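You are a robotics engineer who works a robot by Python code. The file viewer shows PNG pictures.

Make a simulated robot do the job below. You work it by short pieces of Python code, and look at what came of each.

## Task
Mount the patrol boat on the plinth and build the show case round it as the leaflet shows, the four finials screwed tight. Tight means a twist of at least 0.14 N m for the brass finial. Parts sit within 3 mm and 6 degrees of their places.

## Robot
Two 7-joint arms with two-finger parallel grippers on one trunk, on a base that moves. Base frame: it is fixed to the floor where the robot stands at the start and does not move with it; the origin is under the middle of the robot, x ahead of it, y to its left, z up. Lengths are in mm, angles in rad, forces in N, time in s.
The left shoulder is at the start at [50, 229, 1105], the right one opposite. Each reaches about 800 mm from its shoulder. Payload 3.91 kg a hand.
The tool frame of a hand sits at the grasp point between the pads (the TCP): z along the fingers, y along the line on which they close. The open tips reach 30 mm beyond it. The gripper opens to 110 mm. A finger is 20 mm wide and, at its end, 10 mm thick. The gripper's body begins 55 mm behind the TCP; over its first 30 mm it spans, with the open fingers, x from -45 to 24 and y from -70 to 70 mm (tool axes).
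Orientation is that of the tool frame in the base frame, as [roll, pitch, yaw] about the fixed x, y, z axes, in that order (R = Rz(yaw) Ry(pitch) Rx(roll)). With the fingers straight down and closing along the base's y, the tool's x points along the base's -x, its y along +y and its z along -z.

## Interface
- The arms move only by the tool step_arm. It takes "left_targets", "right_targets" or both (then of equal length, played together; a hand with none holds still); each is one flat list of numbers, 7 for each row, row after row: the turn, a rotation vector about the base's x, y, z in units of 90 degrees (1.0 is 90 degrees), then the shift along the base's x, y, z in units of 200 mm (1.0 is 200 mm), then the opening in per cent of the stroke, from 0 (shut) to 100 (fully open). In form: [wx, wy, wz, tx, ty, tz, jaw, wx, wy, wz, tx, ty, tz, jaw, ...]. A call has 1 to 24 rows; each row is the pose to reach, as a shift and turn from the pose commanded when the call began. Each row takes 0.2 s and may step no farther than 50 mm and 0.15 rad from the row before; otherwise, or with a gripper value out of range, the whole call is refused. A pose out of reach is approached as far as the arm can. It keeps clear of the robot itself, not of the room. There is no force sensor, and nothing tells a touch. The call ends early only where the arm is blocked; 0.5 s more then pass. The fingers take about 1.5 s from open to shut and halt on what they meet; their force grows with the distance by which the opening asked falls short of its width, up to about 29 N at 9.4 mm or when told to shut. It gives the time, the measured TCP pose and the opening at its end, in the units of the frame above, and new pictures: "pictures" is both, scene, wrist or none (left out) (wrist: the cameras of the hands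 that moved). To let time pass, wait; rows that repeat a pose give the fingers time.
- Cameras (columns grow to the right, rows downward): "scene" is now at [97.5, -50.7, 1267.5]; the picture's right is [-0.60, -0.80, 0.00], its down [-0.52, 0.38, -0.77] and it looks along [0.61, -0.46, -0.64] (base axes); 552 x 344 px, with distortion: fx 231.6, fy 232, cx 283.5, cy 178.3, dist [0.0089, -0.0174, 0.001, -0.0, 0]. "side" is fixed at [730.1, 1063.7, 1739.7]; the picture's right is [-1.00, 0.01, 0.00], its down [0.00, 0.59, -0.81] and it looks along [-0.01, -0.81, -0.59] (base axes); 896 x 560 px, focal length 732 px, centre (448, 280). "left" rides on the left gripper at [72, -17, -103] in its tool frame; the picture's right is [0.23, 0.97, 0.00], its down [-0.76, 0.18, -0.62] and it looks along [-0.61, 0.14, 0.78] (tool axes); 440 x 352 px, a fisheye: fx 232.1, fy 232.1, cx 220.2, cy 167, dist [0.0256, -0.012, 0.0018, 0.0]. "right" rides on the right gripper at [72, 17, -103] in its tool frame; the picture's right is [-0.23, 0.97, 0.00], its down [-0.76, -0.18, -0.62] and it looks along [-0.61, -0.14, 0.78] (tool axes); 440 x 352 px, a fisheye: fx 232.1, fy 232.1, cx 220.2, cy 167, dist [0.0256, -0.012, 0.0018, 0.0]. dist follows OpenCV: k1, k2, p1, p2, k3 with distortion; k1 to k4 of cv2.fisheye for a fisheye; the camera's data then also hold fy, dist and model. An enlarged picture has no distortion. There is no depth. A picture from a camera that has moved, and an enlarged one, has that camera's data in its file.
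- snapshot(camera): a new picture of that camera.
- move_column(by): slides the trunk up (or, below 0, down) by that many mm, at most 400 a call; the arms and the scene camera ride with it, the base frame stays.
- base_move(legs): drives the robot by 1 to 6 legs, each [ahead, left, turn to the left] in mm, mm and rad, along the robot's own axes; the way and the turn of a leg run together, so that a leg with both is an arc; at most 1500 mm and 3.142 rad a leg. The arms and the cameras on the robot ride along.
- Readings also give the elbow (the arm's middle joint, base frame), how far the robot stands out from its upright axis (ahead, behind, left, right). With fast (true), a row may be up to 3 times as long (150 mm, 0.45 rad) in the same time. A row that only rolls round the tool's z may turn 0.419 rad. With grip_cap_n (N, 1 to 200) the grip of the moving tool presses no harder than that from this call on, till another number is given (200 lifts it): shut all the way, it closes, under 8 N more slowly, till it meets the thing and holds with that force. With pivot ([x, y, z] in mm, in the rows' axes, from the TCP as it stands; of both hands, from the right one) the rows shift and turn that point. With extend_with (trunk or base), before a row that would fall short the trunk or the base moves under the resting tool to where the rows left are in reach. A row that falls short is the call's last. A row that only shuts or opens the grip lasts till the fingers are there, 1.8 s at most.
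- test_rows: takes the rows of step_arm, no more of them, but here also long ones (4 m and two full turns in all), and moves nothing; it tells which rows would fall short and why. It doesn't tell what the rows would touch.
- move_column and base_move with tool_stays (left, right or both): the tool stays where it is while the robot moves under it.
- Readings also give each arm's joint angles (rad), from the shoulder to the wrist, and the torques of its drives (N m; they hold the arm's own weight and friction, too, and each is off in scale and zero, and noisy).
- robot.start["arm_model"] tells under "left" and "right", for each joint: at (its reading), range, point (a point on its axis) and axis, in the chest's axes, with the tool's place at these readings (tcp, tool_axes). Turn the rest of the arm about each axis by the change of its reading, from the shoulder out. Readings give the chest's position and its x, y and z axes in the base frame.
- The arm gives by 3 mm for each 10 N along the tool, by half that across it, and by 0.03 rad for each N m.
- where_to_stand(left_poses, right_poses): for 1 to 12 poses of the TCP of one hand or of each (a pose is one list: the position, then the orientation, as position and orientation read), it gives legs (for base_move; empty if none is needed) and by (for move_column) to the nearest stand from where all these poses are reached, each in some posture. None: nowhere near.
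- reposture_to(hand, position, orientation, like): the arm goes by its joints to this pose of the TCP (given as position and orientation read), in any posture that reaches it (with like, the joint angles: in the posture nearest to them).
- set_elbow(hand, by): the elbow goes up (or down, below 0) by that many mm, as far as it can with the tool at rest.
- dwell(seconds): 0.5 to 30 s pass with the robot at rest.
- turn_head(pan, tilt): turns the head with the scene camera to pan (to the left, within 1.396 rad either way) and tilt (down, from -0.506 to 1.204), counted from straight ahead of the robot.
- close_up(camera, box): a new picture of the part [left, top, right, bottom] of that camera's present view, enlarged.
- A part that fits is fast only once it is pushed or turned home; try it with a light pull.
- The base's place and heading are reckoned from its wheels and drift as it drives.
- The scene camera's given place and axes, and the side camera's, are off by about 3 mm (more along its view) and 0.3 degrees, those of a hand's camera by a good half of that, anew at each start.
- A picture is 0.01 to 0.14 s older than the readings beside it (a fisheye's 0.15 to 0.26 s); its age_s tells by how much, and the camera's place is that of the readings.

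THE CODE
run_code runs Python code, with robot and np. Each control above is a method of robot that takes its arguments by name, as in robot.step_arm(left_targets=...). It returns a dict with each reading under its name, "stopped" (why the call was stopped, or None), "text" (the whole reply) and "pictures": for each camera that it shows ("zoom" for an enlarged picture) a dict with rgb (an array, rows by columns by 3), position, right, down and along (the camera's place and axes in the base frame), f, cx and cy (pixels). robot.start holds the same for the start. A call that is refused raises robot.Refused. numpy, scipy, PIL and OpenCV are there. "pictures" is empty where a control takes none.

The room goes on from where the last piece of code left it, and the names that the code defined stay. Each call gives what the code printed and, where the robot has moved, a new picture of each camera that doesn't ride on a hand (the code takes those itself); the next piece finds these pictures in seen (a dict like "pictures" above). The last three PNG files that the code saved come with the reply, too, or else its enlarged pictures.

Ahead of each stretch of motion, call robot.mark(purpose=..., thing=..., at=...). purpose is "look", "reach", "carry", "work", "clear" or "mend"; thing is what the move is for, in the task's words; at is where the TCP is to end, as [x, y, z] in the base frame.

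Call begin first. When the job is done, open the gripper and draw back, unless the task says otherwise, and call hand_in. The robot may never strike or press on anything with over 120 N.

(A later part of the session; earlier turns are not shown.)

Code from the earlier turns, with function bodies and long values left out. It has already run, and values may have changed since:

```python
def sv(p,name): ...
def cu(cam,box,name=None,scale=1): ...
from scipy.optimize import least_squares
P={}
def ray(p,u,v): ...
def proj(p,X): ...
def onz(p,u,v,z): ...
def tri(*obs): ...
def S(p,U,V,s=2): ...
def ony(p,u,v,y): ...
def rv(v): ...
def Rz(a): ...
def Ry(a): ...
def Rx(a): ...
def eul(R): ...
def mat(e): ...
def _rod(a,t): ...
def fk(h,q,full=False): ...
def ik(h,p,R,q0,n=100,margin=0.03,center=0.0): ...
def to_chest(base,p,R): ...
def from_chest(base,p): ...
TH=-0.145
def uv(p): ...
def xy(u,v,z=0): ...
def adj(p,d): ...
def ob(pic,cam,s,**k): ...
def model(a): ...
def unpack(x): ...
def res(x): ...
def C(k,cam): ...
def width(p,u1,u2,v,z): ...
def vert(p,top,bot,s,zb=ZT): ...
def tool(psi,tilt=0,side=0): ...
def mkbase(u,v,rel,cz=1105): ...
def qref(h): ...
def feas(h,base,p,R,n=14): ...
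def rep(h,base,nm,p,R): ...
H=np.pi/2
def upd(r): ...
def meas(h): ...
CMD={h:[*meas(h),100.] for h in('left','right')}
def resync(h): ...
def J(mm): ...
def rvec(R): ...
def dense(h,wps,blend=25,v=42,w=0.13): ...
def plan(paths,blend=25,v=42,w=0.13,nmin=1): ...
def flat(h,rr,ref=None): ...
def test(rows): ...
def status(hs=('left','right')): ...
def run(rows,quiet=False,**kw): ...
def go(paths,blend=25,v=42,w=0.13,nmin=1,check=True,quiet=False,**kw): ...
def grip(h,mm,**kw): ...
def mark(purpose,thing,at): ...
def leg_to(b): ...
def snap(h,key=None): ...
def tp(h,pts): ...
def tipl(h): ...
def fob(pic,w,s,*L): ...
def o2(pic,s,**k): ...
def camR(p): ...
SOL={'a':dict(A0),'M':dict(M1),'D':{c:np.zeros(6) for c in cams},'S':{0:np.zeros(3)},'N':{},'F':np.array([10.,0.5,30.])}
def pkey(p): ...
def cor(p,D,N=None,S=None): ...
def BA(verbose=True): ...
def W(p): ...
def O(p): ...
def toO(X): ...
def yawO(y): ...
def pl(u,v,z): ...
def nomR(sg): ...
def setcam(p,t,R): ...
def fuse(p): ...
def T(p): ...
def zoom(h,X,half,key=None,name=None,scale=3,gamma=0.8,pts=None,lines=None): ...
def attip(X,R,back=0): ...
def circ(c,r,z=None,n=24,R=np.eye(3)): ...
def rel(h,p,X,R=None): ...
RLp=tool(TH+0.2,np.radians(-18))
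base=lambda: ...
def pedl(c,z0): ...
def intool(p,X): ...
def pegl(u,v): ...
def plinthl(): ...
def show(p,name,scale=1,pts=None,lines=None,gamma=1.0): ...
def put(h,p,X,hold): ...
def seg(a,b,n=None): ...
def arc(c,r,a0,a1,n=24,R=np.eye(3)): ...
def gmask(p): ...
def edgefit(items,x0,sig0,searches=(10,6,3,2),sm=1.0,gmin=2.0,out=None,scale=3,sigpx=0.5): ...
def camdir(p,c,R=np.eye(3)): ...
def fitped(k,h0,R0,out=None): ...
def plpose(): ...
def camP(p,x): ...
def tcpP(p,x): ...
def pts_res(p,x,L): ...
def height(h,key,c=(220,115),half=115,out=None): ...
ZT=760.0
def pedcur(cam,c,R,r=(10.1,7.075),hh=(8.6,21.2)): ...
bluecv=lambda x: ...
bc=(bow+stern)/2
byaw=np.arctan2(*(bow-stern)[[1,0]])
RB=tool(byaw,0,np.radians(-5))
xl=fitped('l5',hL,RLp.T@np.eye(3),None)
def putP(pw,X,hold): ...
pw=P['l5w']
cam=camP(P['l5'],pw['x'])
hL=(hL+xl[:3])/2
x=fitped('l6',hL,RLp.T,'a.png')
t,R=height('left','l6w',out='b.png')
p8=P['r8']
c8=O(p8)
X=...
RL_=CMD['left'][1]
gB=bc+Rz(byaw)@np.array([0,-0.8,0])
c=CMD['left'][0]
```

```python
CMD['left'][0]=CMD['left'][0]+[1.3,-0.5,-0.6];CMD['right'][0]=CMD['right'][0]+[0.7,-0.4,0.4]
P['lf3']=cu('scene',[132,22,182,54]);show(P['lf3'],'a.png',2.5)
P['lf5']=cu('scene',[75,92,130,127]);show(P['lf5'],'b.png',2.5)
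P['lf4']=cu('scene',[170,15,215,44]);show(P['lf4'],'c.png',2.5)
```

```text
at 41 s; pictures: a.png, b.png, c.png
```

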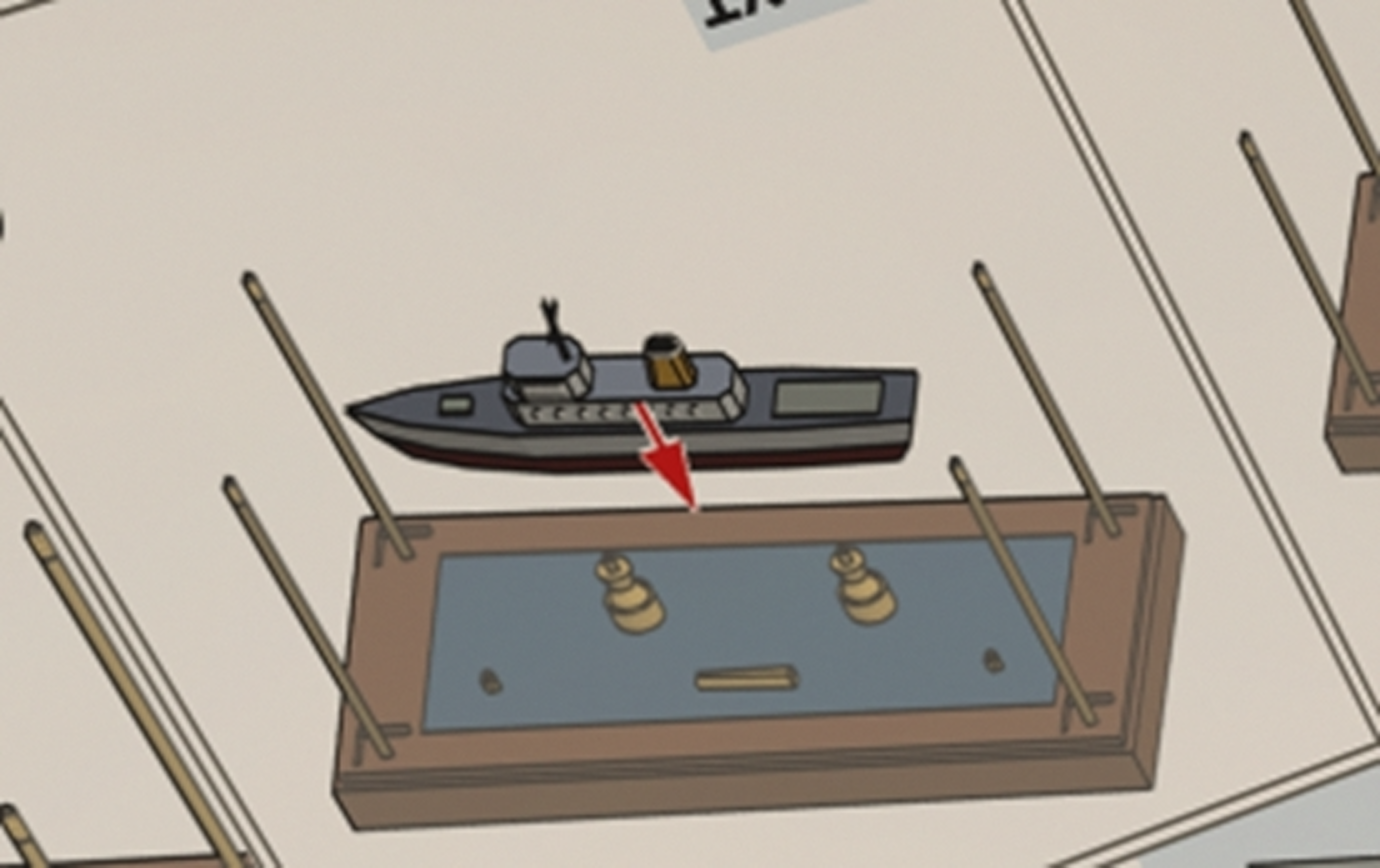

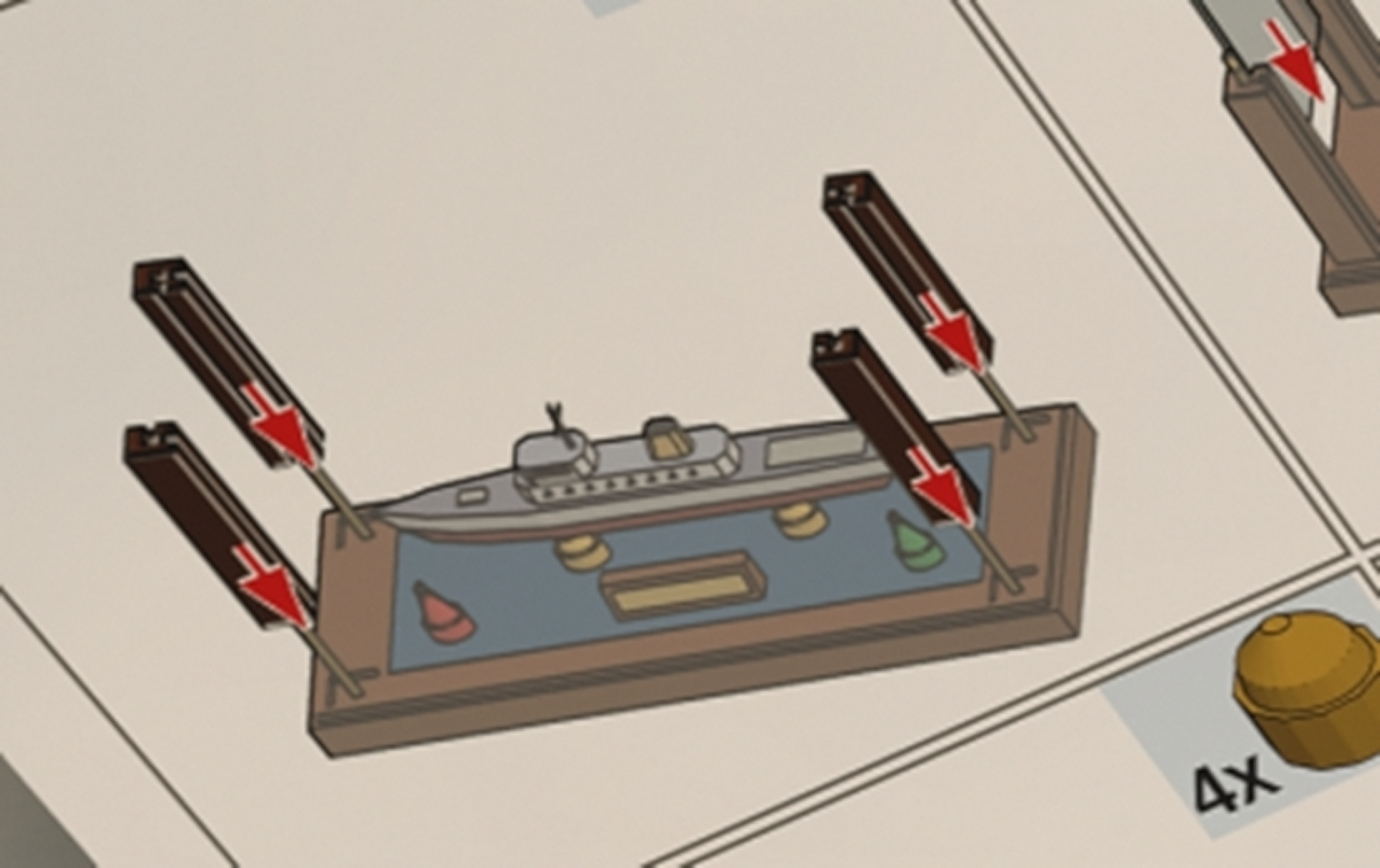

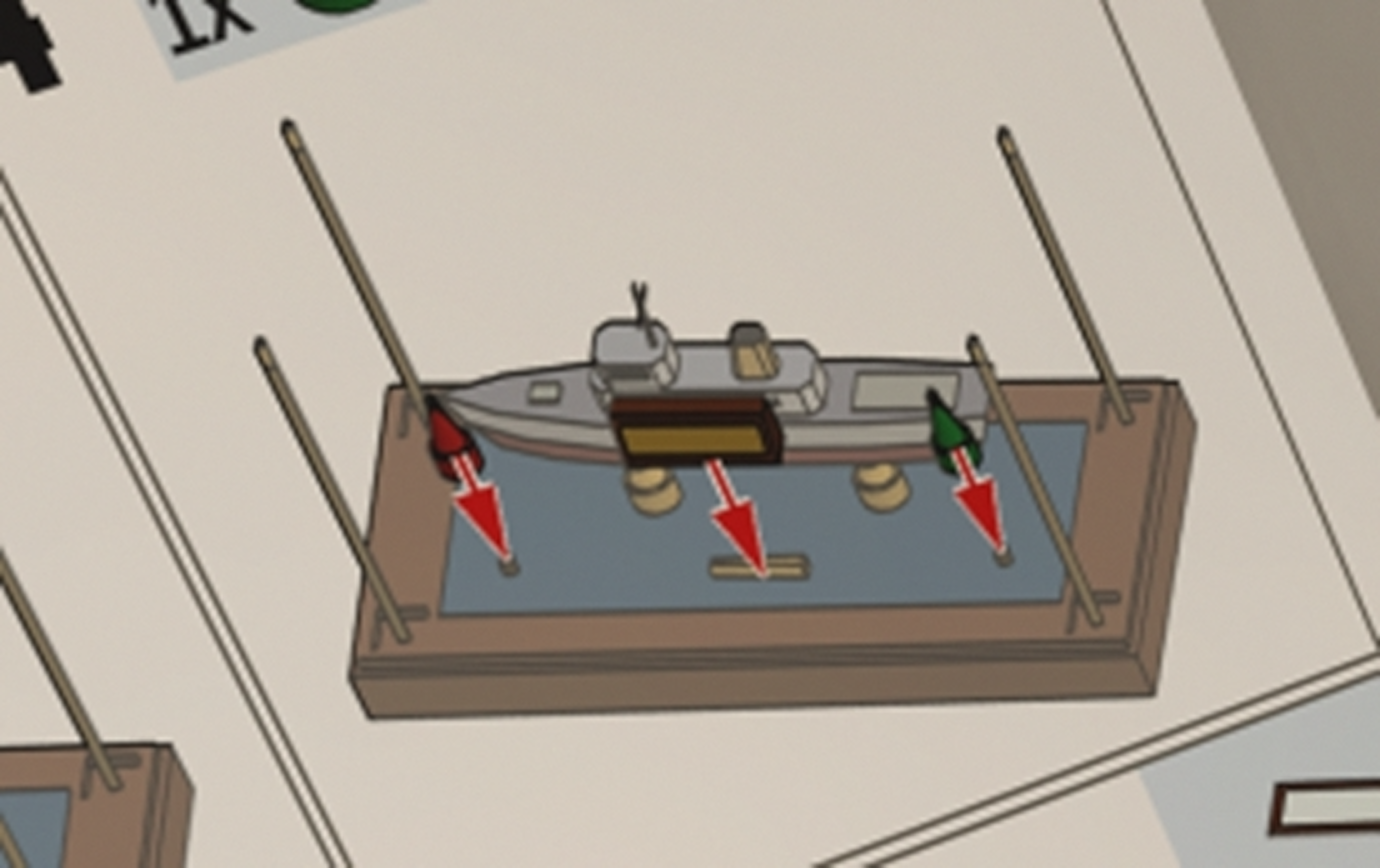

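```python
def dlt(XX,uu):
    XX=np.array(XX,float)/100;uu=np.array(uu,float)/1000;A=[];b=[]
    for X,(u,v) in zip(XX,uu):
        A+=[[*X,1,0,0,0,0,*(-u*X)],[0,0,0,0,*X,1,*(-v*X)]];b+=[u,v]
    m=np.r_[np.linalg.lstsq(np.array(A),np.array(b),rcond=None)[0],1].reshape(3,4)
    f=lambda X:(lambda y:y[:2]/y[2]*1000)(m@np.r_[np.array(X,float)/100,1])
    print('res',np.array([np.linalg.norm(f(X*100)-u*1000) for X,u in zip(XX,uu)]).round(1));return f
rt=lambda a,b:(56*a,146*b,120.3);rb=lambda a,b:(56*a,146*b,-4);bl=lambda a,b:(49.65*a,130.7*b,0)
f3=dlt([rt(1,1),rt(-1,1),rt(1,-1),rt(-1,-1),rb(1,1),rb(-1,1),rb(1,-1),rb(-1,-1),bl(1,1),bl(1,-1),bl(-1,1),(12,48,21),(12,-48,21),(-26,104,5),(-26,-104,5)],[(248,274),(229,480),(978,265),(954,460),(406,553),(385,752),(1114,531),(1090,719),(442,556),(1075,535),(423,731),(613,570),(847,561),(488,677),(991,655)])
f4=dlt([rt(1,1),rt(-1,1),rt(1,-1),rt(-1,-1),rb(-1,1),rb(1,-1),rb(-1,-1),bl(-1,1),bl(-1,-1),bl(1,-1)],[(287,123),(260,340),(1003,130),(972,339),(403,637),(1125,417),(1096,620),(440,615),(1062,600),(1087,423)])
def bp(f,uvp,u=12): return least_squares(lambda x:f([u,*x])-uvp,[0,50]).x
for n,q in dict(hatch=(456,404),heli=(828,398),stern=(913,396),bow=(349,411),funnel=(663,343)).items(): print('p3',n,bp(f3,q))
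for n,q in dict(hatch=(544,392),heli=(905.5,392),funnel=(747,330)).items(): print('p4',n,bp(f4,q))
print('plate p4',[least_squares(lambda x:f4([x[0],x[1],5])-q,[0,0]).x for q in((712,565),(805,563))])
BF=lambda X:Rz(-byaw)@(X-bc)
c10=O(P['r10']);c1=O(P['r1a'])
print('r10 hatch',[BF(onz(*S(c10,*q,3),781)) for q in((426,227),(509,201),(541,334),(464,358))])
print('r1a hatch',[BF(onz(*S(c1,*q,3),781)) for q in((1066,466),(1118,462),(1112,532),(1061,536))],'bow',BF(onz(*S(c1,1118,220,3),781)))
print('r8 hatch aft',[BF(onz(*S(c8,*q,3),781)) for q in((457,42),(536,18))],'heli fwd',[BF(onz(*S(c8,*q,3),781)) for q in((649,897),(766,869))],'funnel',BF(onz(*S(c8,683,798,3),806)))
cs=W(P['post_sc']);print('scene',[BF(toO(onz(*S(cs,*q,2.5),781))) for q in((428,766),(590,727),(1030,609),(1071,648),(1172,577),(1222,614),(1276,616),(1206,561))])
```

```text
res [0.5 0.5 0.3 0.1 1.6 2.1 1.  0.8 2.2 1.2 1.2 1.6 0.9 1.4 1.1]
res [0.5 0.6 1.1 1.3 1.1 2.  0.9 0.8 2.1 2.1]
p3 hatch [74.08 97.08]
p3 heli [-75.6   96.07]
p3 stern [-111.1    96.11]
p3 bow [116.81  95.05]
p3 funnel [-20.72 122.41]
p4 hatch [74.42 44.32]
p4 heli [-75.58  43.18]
p4 funnel [-20.59  70.06]
plate p4 [array([-32.3 ,  18.33]), array([-32.22, -20.79])]
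r10 hatch [array([76.37,  4.12, -0.05]), array([76.45, -5.01, -0.05]), array([64.46, -4.97, -0.05]), array([64.3 ,  4.12, -0.05])]
r1a hatch [array([76.78,  4.46, -0.05]), array([76.69, -4.63, -0.05]), array([64.58, -5.1 , -0.05]), array([64.64,  4.03, -0.05])] bow [114.74   0.22  -0.05]
r8 hatch aft [array([64.47,  4.08, -0.05]), array([64.56, -4.99, -0.05])] heli fwd [array([-58.42,   9.34,  -0.05]), array([-58.36, -10.9 ,  -0.05])] funnel [-23.56  -0.54  24.95]
scene [array([114.44,   0.34,  -0.05]), array([70.36, -1.06, -0.05]), array([-59.25,  -9.89,  -0.05]), array([-57.99,   8.89,  -0.05]), array([-101.77,  -10.45,   -0.05]), array([-102.52,    8.55,   -0.05]), array([-114.47,   13.95,   -0.05]), array([-114.64,  -13.97,   -0.05])]
at 41 s; pictures: none, as the robot has not moved
```

```python
p10=P['r10'];t,R=p10['tcp']
hB=R.T@(bc+Rz(byaw)@np.array([-3.5,-0.45,0])+[0,0,ZT-bc[2]]-t);RBh=R.T@Rz(byaw);print(hB)
RBq=Rz(yawO(SOL['a']['pyaw'])+H-byaw)@CMD['right'][1]
tB=pl(12,0,27+16)-RBq@hB
c=CMD['right'][0];mid=pl(12,-285,0)+[0,0,0];mid[2]=c[2]+84
paths={'right':[(c+[0,0,48],None,None),(mid,RBq,None),(tB+[0,0,22],RBq,None),(tB,RBq,None)]}
rows=plan(paths,blend=30,v=32);print(test(rows))
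for p_,R_,j in rows['right']: print(uv(p_+R_@hB).round(),uv(p_+R_@(hB+RBh@[118,0,21])).round(),end=' | ')
print(uv(pl(56,-146,120)),uv(pl(-56,-146,120)))
```

```text
[-2.99 -2.05 42.79]
every row is in reach
[ 634. -636.  771.] [ 653. -519.  792.] | [ 633. -635.  798.] [ 651. -518.  819.] | [ 615. -623.  820.] [ 626. -505.  841.] | [ 592. -606.  835.] [ 594. -488.  856.] | [ 578. -579.  844.] [ 575. -461.  864.] | [ 576. -548.  845.] [ 573. -430.  866.] | [ 575. -516.  845.] [ 572. -398.  866.] | [ 574. -484.  846.] [ 571. -366.  867.] | [ 573. -452.  846.] [ 570. -334.  867.] | [ 572. -420.  847.] [ 568. -302.  868.] | [ 571. -388.  847.] [ 567. -270.  868.] | [ 570. -356.  848.] [ 566. -238.  869.] | [ 569. -324.  848.] [ 565. -206.  869.] | [ 568. -310.  835.] [ 565. -192.  856.] | [ 568. -310.  826.] [ 565. -192.  847.] | [ 616.39 -454.93  903.49] [ 504.44 -458.12  903.49]
at 41 s; pictures: scene, side
```

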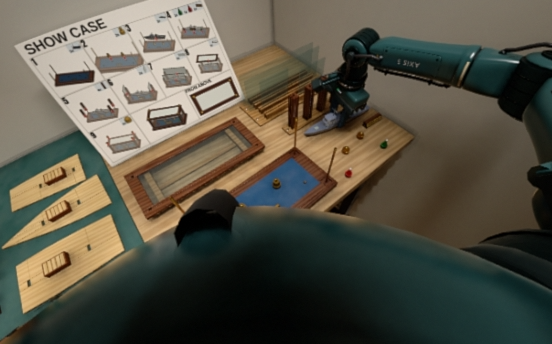

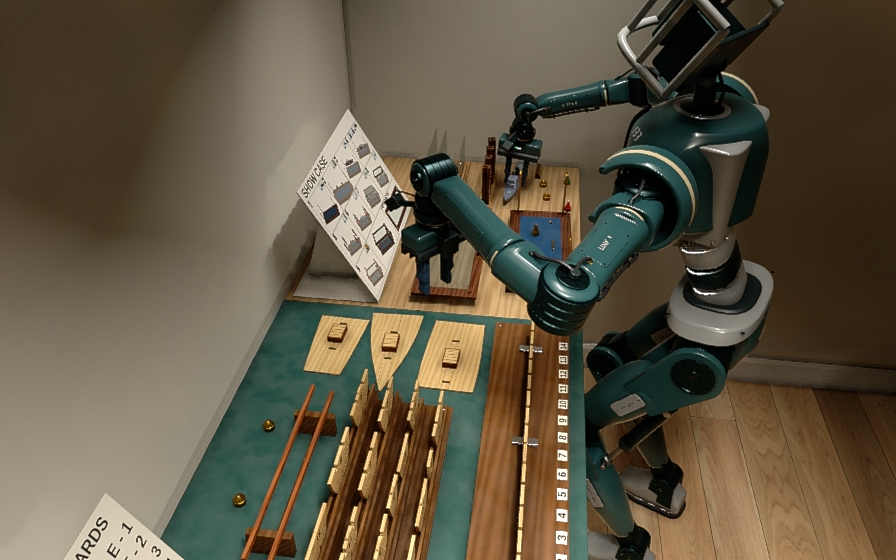

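```python
mid=pl(2,-285,0);mid[2]=c[2]+84;mid2=pl(3,-100,0);mid2[2]=mid[2]+2
mark('carry','patrol boat',tB)
go({'right':[(c+[0,0,48],None,None),(mid,RBq,None),(mid2,RBq,None),(tB+[0,0,18],RBq,None),(tB,RBq,None)]},blend=30,v=32)
t,R=height('right','r11w',c=(225,120),half=120,out='a.png')
zoom('right',[215,70],60,'r11','b.png',3);
```

```text
right p [ 516.9 -384.9  868.7] err [ 0.77  1.03 -0.59] rot [ 0.1  -0.15  0.04] w 32.6 q [ 1.41  0.4  -1.58  2.06 -1.82  1.54 -0.37] elbow uv [ 433. -583. 1059.] tq [12.83 -1.35  6.26  1.73  0.05  0.02  0.08]
t 44.2 base [237.2, -178.7, -0.581] chest [240.1, -177.0, 1106.2]
n 84 mad px 0.22
r11w tcp in plinth [11.    4.27 84.57] corr [ 0.31  0.   -0.74] [ 0.17 -0.    0.06] [0.2  1.   0.16]
at 44 s; pictures: scene, side, a.png, b.png
```

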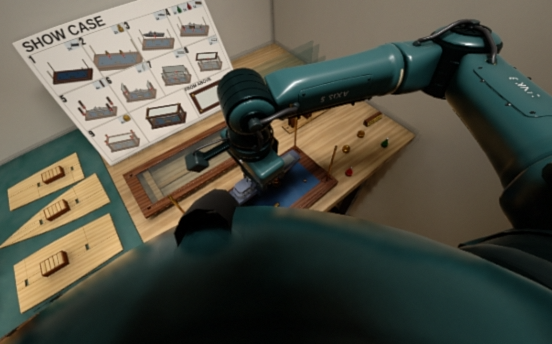

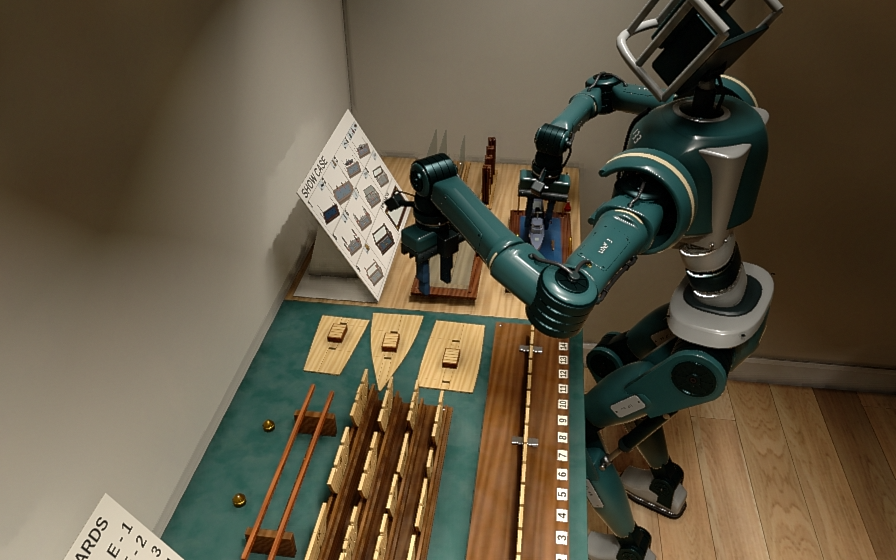

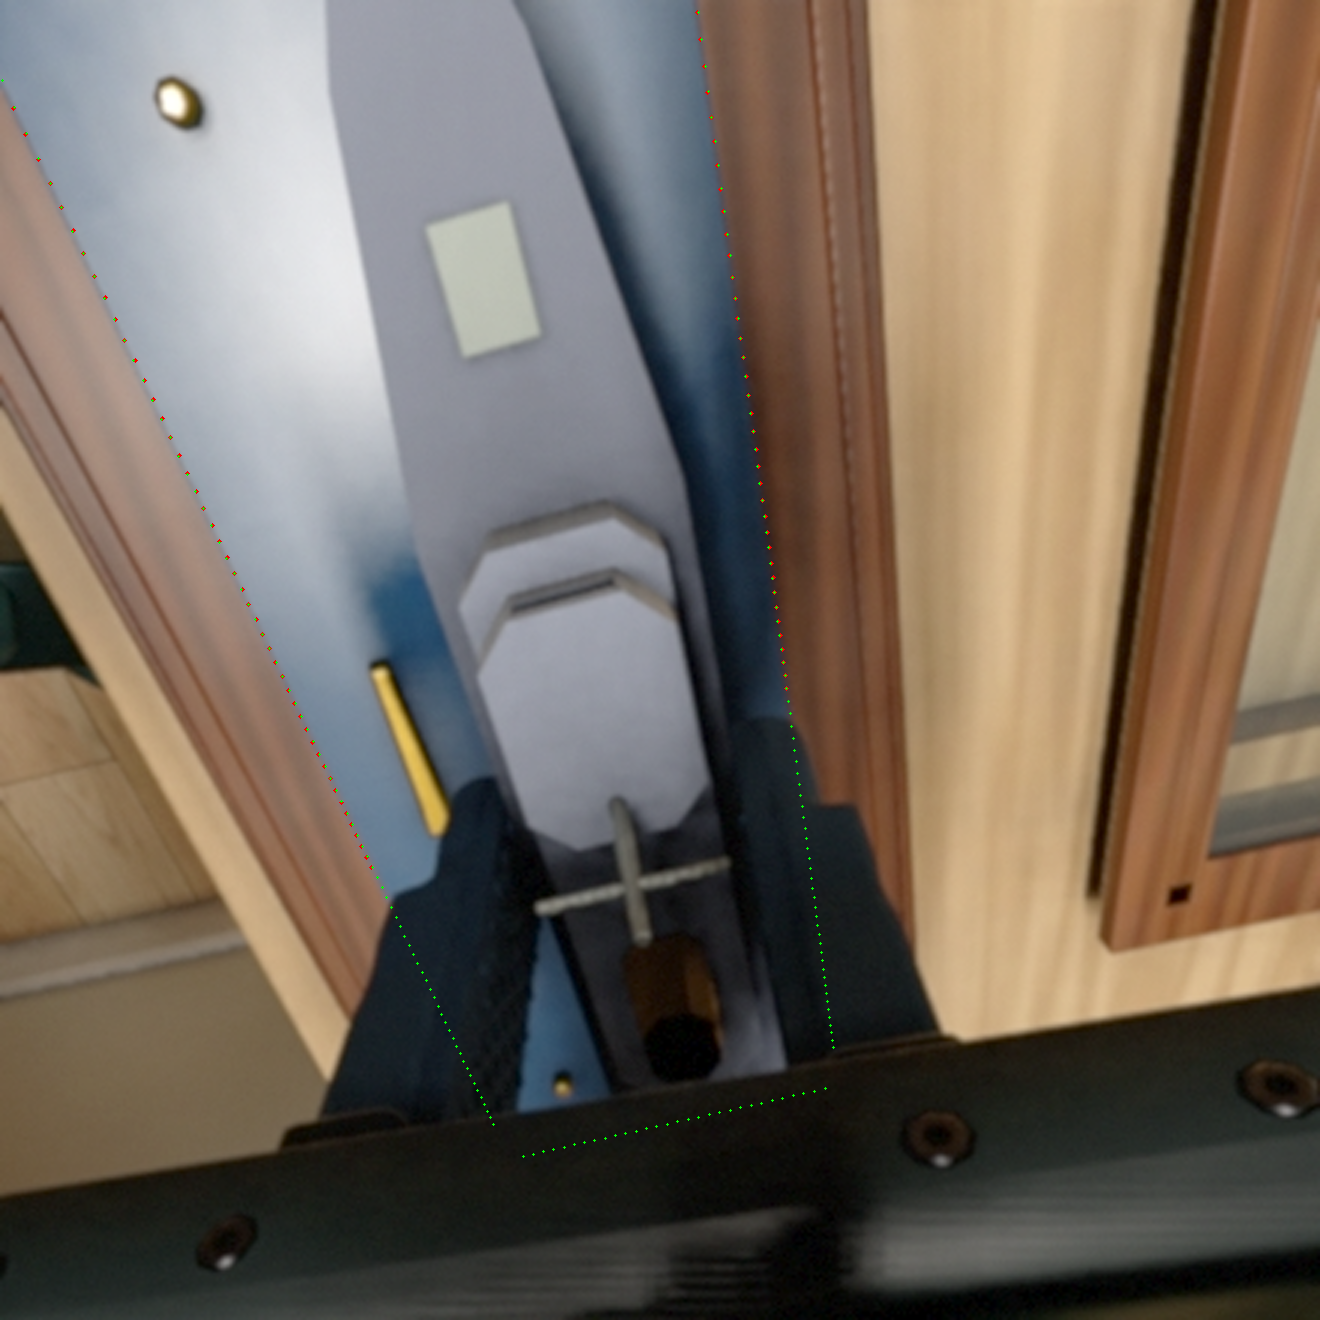

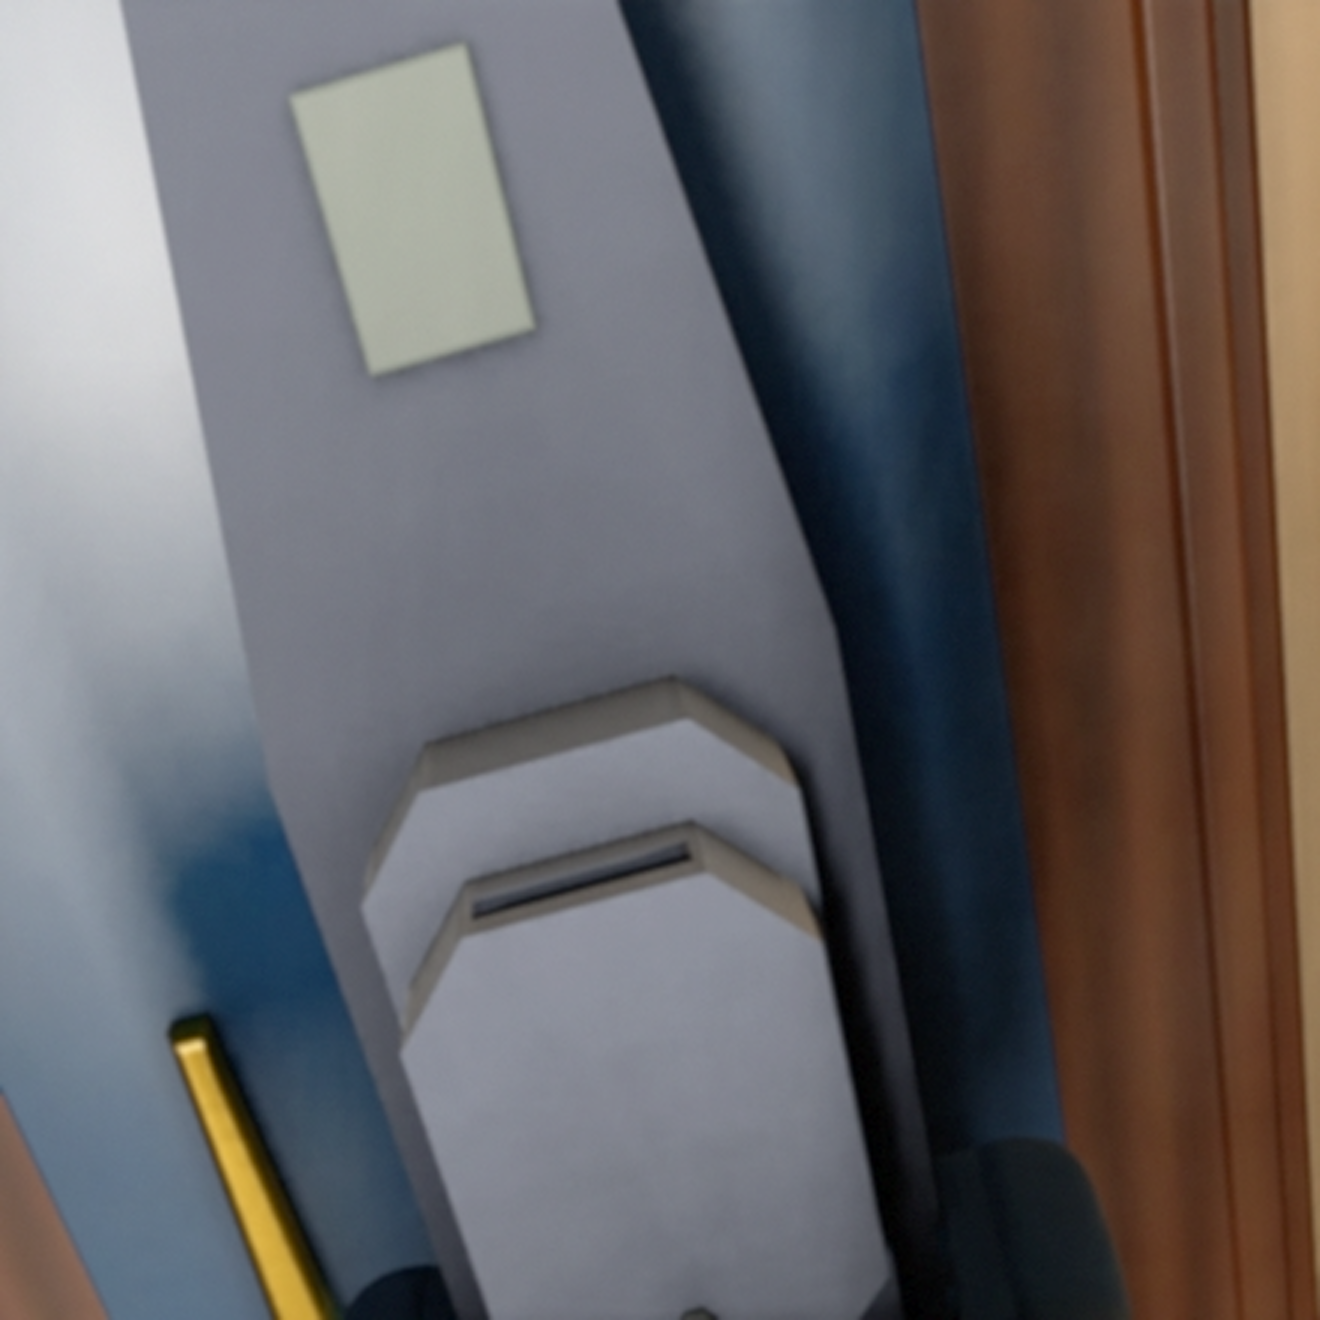

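```python
pw=P['r11w'];cam=camP(pw,pw['x']);t,R=tcpP(pw,pw['x'])
bL=onz(*S(cam,178,103,3),2.3);bR=onz(*S(cam,562,1084,3),2.5);print('buoy pegs',bL,bR)
o=t+R@hB;print('origin',o,'boat axes',(R@RBh).T.round(4).tolist())
for n,q,z in(('hatch',(485,280),21.3),('kinkP',(416,543),21),('kinkS',(684,468),21),('fwdP',(330,95),21),('funnel',(683,1047),46),('mast',(642,940),67.3),('aftP',(612,1092),21),('aftS',(787,1068),21)):
    print(n,onz(*S(cam,*q,3),o[2]+z))
c2=camP(P['r11'],pw['x'])
for n,q,z in(('dh P',(425,744),21),('dh S',(676,676),21),('br P',(461,937),41),('br S',(706,871),41),('br P2',(400,1053),41),('br S2',(821,941),41),('kP',(271,785),21),('kS',(837,626),21)): print(n,onz(*S(c2,*q,3),o[2]+z))
```

```text
buoy pegs [-26.33 104.22   2.3 ] [ -26.01 -103.1     2.5 ]
origin [12.78  1.47 41.76] boat axes [[-0.0032, 1.0, 0.003], [-1.0, -0.0032, -0.0024], [-0.0023, -0.003, 1.0]]
hatch [12.5  75.52 63.06]
kinkP [-4.28 51.87 62.76]
kinkS [30.22 52.09 62.76]
fwdP [ 2.36 93.12 62.76]
funnel [ 12.93 -18.98  87.76]
mast [ 12.63  17.79 109.06]
aftP [ -3.5  -49.94  62.76]
aftS [ 29.88 -54.04  62.76]
dh P [ 5.02 50.95 62.76]
dh S [20.27 50.94 62.76]
br P [ 5.88 45.68 82.76]
br S [19.17 45.73 82.76]
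br P2 [ 0.84 40.55 82.76]
br S2 [24.31 40.66 82.76]
kP [-4.46 51.   62.76]
kS [29.98 51.27 62.76]
at 44 s; pictures: none, as the robot has not moved
```

```python
Rp=plpose()[1]
dR=Rp@rv([-0.003,0.0,-0.004])@Rp.T
Rn=dR@CMD['right'][1];o_c=CMD['right'][0]+CMD['right'][1]@hB
cB=o_c+Rp@np.array([-0.95,-1.0,21.2-41.76])-Rn@hB
mark('carry','patrol boat',cB)
go({'right':[(cB+[0,0,9],Rn,None,7),(cB+[0,0,2],Rn,None,3)]},blend=2)
t,R=height('right','r12w',c=(225,120),half=120,out='a.png');print('boat origin',t+R@hB)
```

```text
right p [ 515.4 -386.7  850.8] err [ 0.3  -0.02  0.08] rot [-0.08  0.28 -0.08] w 32.6 q [ 1.38  0.4  -1.61  2.05 -1.86  1.52 -0.37] elbow uv [ 428. -582. 1053.] tq [12.01 -1.43  5.84  1.42  0.04  0.04  0.09]
t 45.6 base [237.2, -178.7, -0.581] chest [240.1, -177.0, 1106.1]
n 78 mad px 0.18
r12w tcp in plinth [10.09  1.96 67.24] corr [ 0.47  0.   -0.18] [ 0.17 -0.    0.08] [0.17 1.   0.14]
boat origin [11.56 -1.12 24.43]
at 46 s; pictures: scene, side, a.png
```

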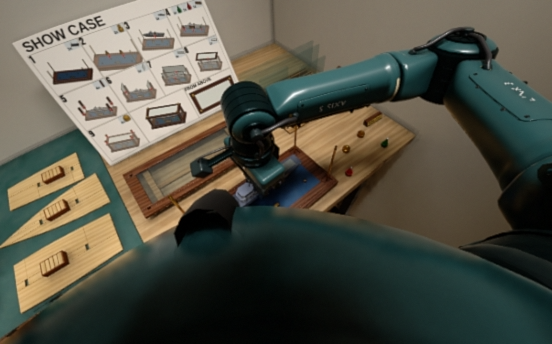

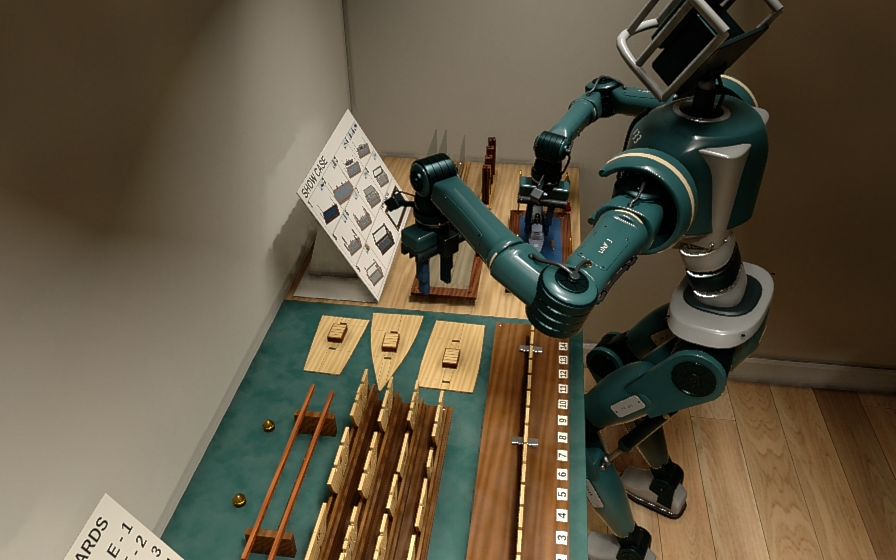

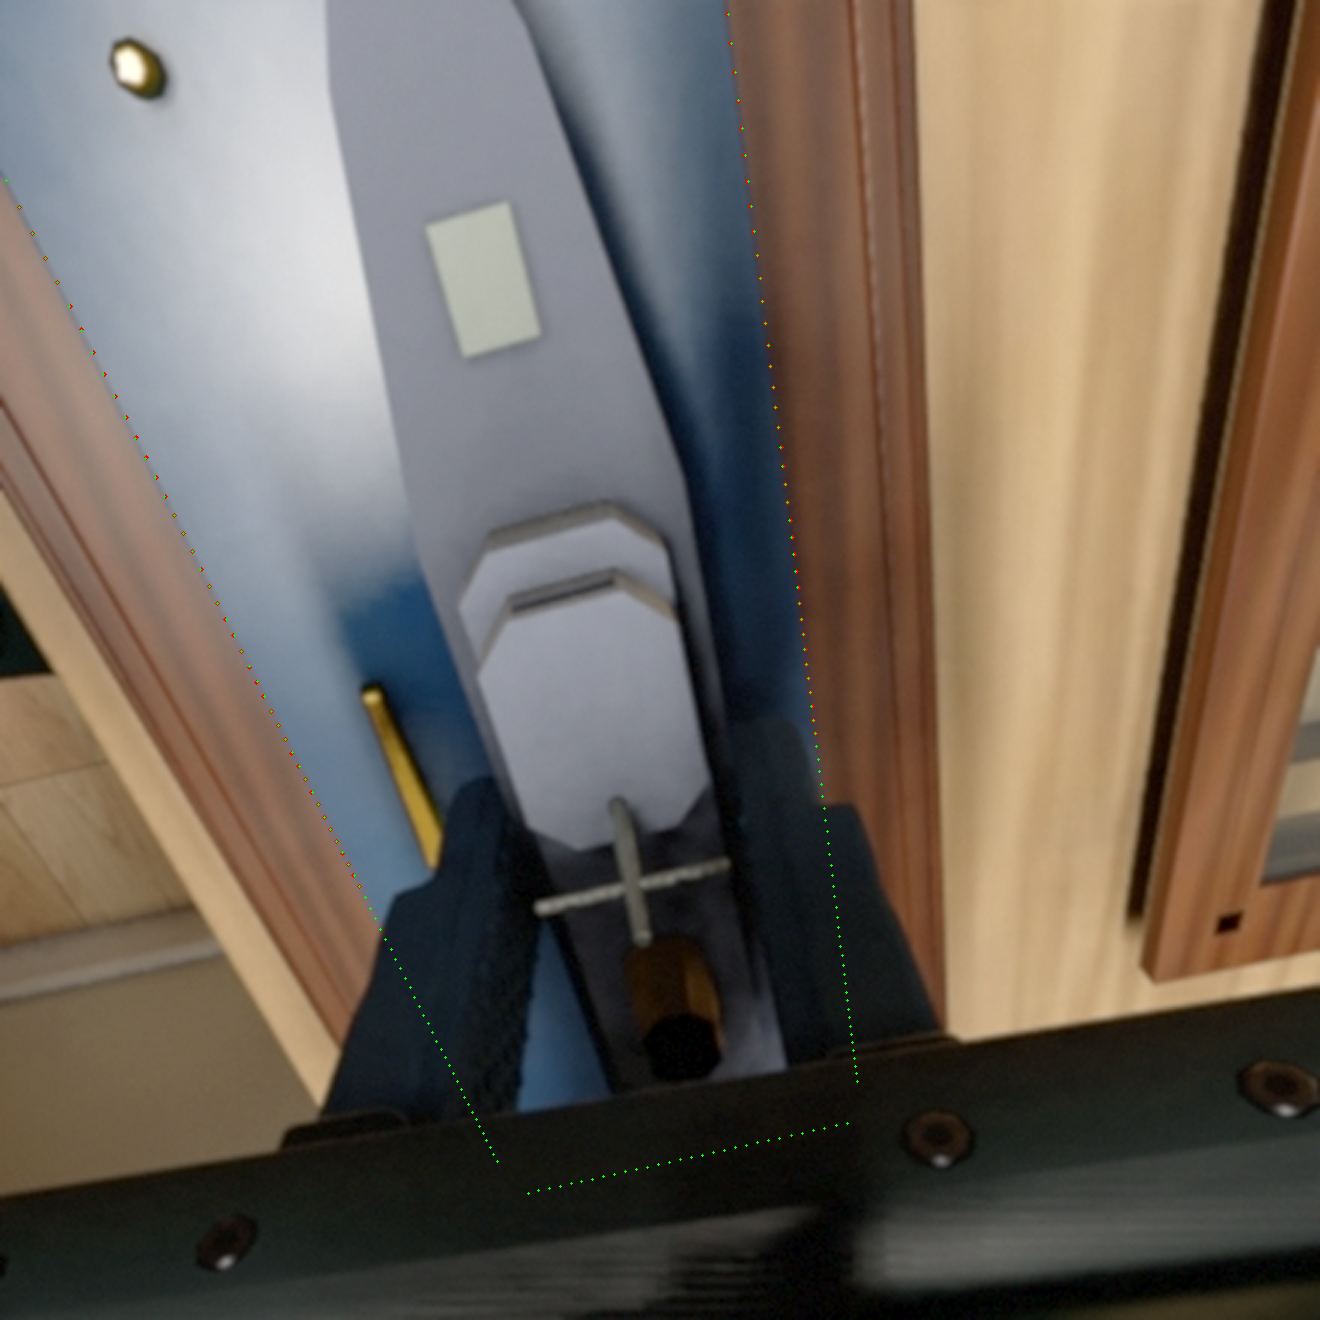

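```python
mark('work','patrol boat',cB)
go({'right':[(cB+[0,0,-4.5],None,None,2.5)]})
t,R=height('right','r13w',c=(225,120),half=120,out='a.png');print('boat origin',t+R@hB)
P['sdB']=cu('side',[490,180,600,270]);show(P['sdB'],'b.png',1.2,gamma=0.7)
```

```text
right p [ 516.1 -387.4  848.2] err [ 1.   -0.72  3.98] rot [ 0.29  0.   -0.13] w 32.6 q [ 1.37  0.4  -1.61  2.05 -1.87  1.52 -0.38] elbow uv [ 426. -583. 1046.] tq [ 8.25 -1.14  2.74  0.74 -0.12 -0.47  0.07]
t 46.7 base [237.2, -178.7, -0.581] chest [238.6, -176.7, 1106.7]
n 77 mad px 0.17
r13w tcp in plinth [ 9.94  2.17 64.03] corr [-0.35  0.   -0.75] [0.16 0.   0.05] [0.16 1.   0.14]
boat origin [11.57 -0.67 21.22]
at 47 s; pictures: scene, side, a.png, b.png
```

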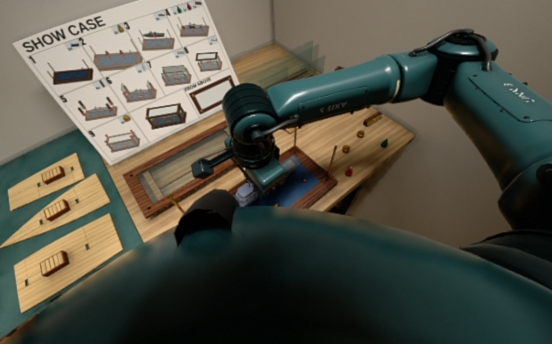

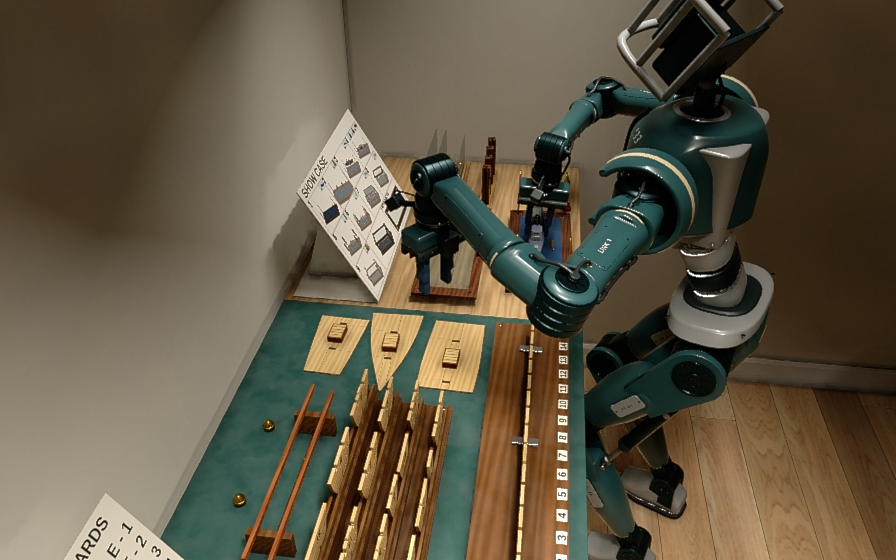

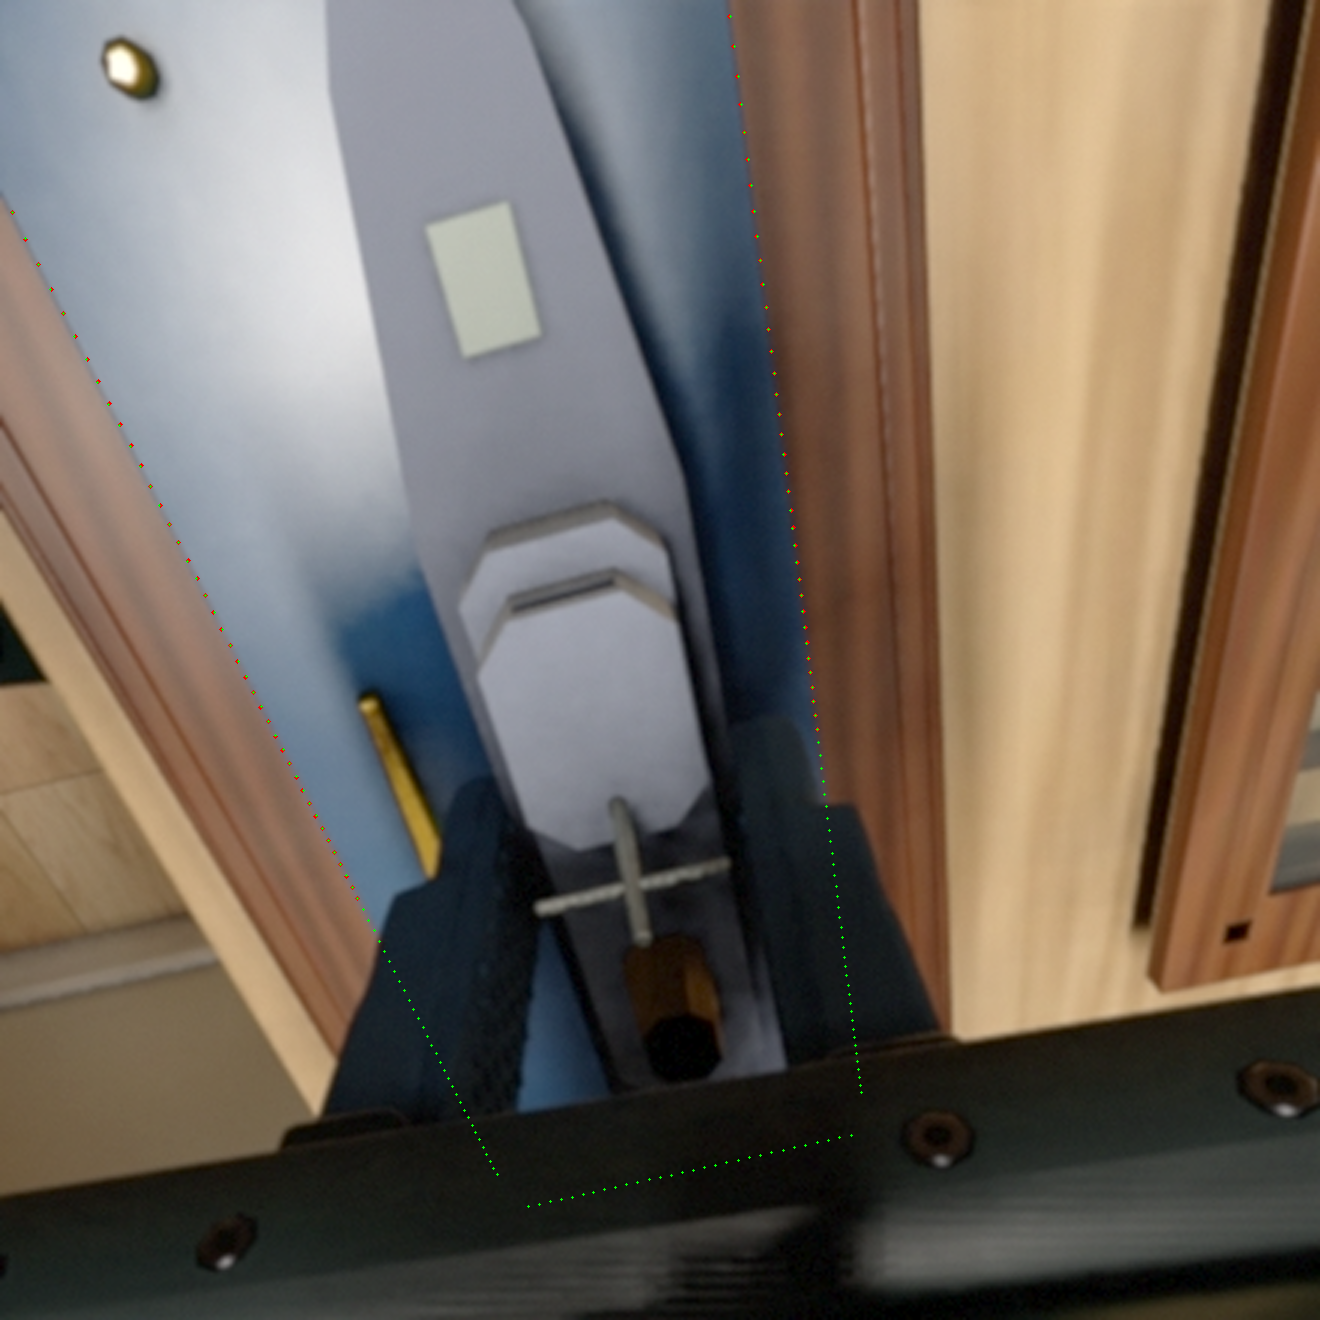

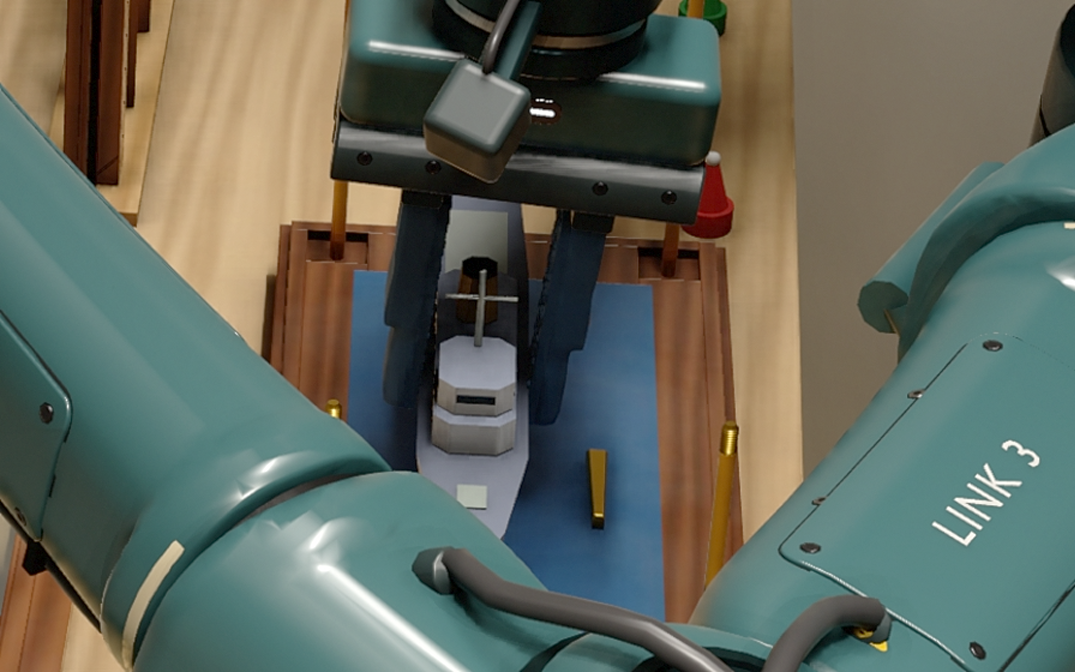

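```python
c=CMD['right'][0];R_=CMD['right'][1]
gr=toO(SOL['M']['red_top']);gr[2]=ZT+2;Rr=tool(TH-1.05)
mark('clear','patrol boat',c+[0,0,100])
run({'right':[(c+[0,0,4],R_,0)]},quiet=True);grip('right',44,quiet=True)
c=CMD['right'][0]
mark('reach','red buoy',attip(gr,Rr))
go({'right':[(c-75*R_[:,2],None,None),(xy(545,-380,965),tool(TH+0.7),J(36)),(attip(gr,Rr,175)+[3,8,0],tool(TH-0.85),J(30)),(attip(gr,Rr,120),Rr,J(30)),(attip(gr,Rr,36),Rr,J(30))]},blend=30,v=40,w=0.14)
def buoyl(c,z0): return [circ(c,9,z0),circ(c,9,z0+7),circ(c,2.4,z0+26.5)]
zoom('right',gr+[0,0,12],45,'r14','a.png',2,lines=buoyl(gr,ZT));
P['sdB']=cu('side',[490,180,600,270]);show(P['sdB'],'b.png',1.2,gamma=0.7)
```

```text
right p [ 408.6 -593.9  828.6] err [-0.15 -2.52  0.6 ] rot [ 0.31  0.15 -0.06] w 30.4 q [ 1.29  1.11 -1.55  2.11 -1.79  1.44  1.63] elbow uv [ 235. -678. 1060.] tq [10.21  1.59  5.85  2.02  0.1   0.05  0.1 ]
t 53.4 base [237.2, -178.7, -0.581] chest [239.3, -176.0, 1106.1]
at 53 s; pictures: scene, side, a.png, b.png
```

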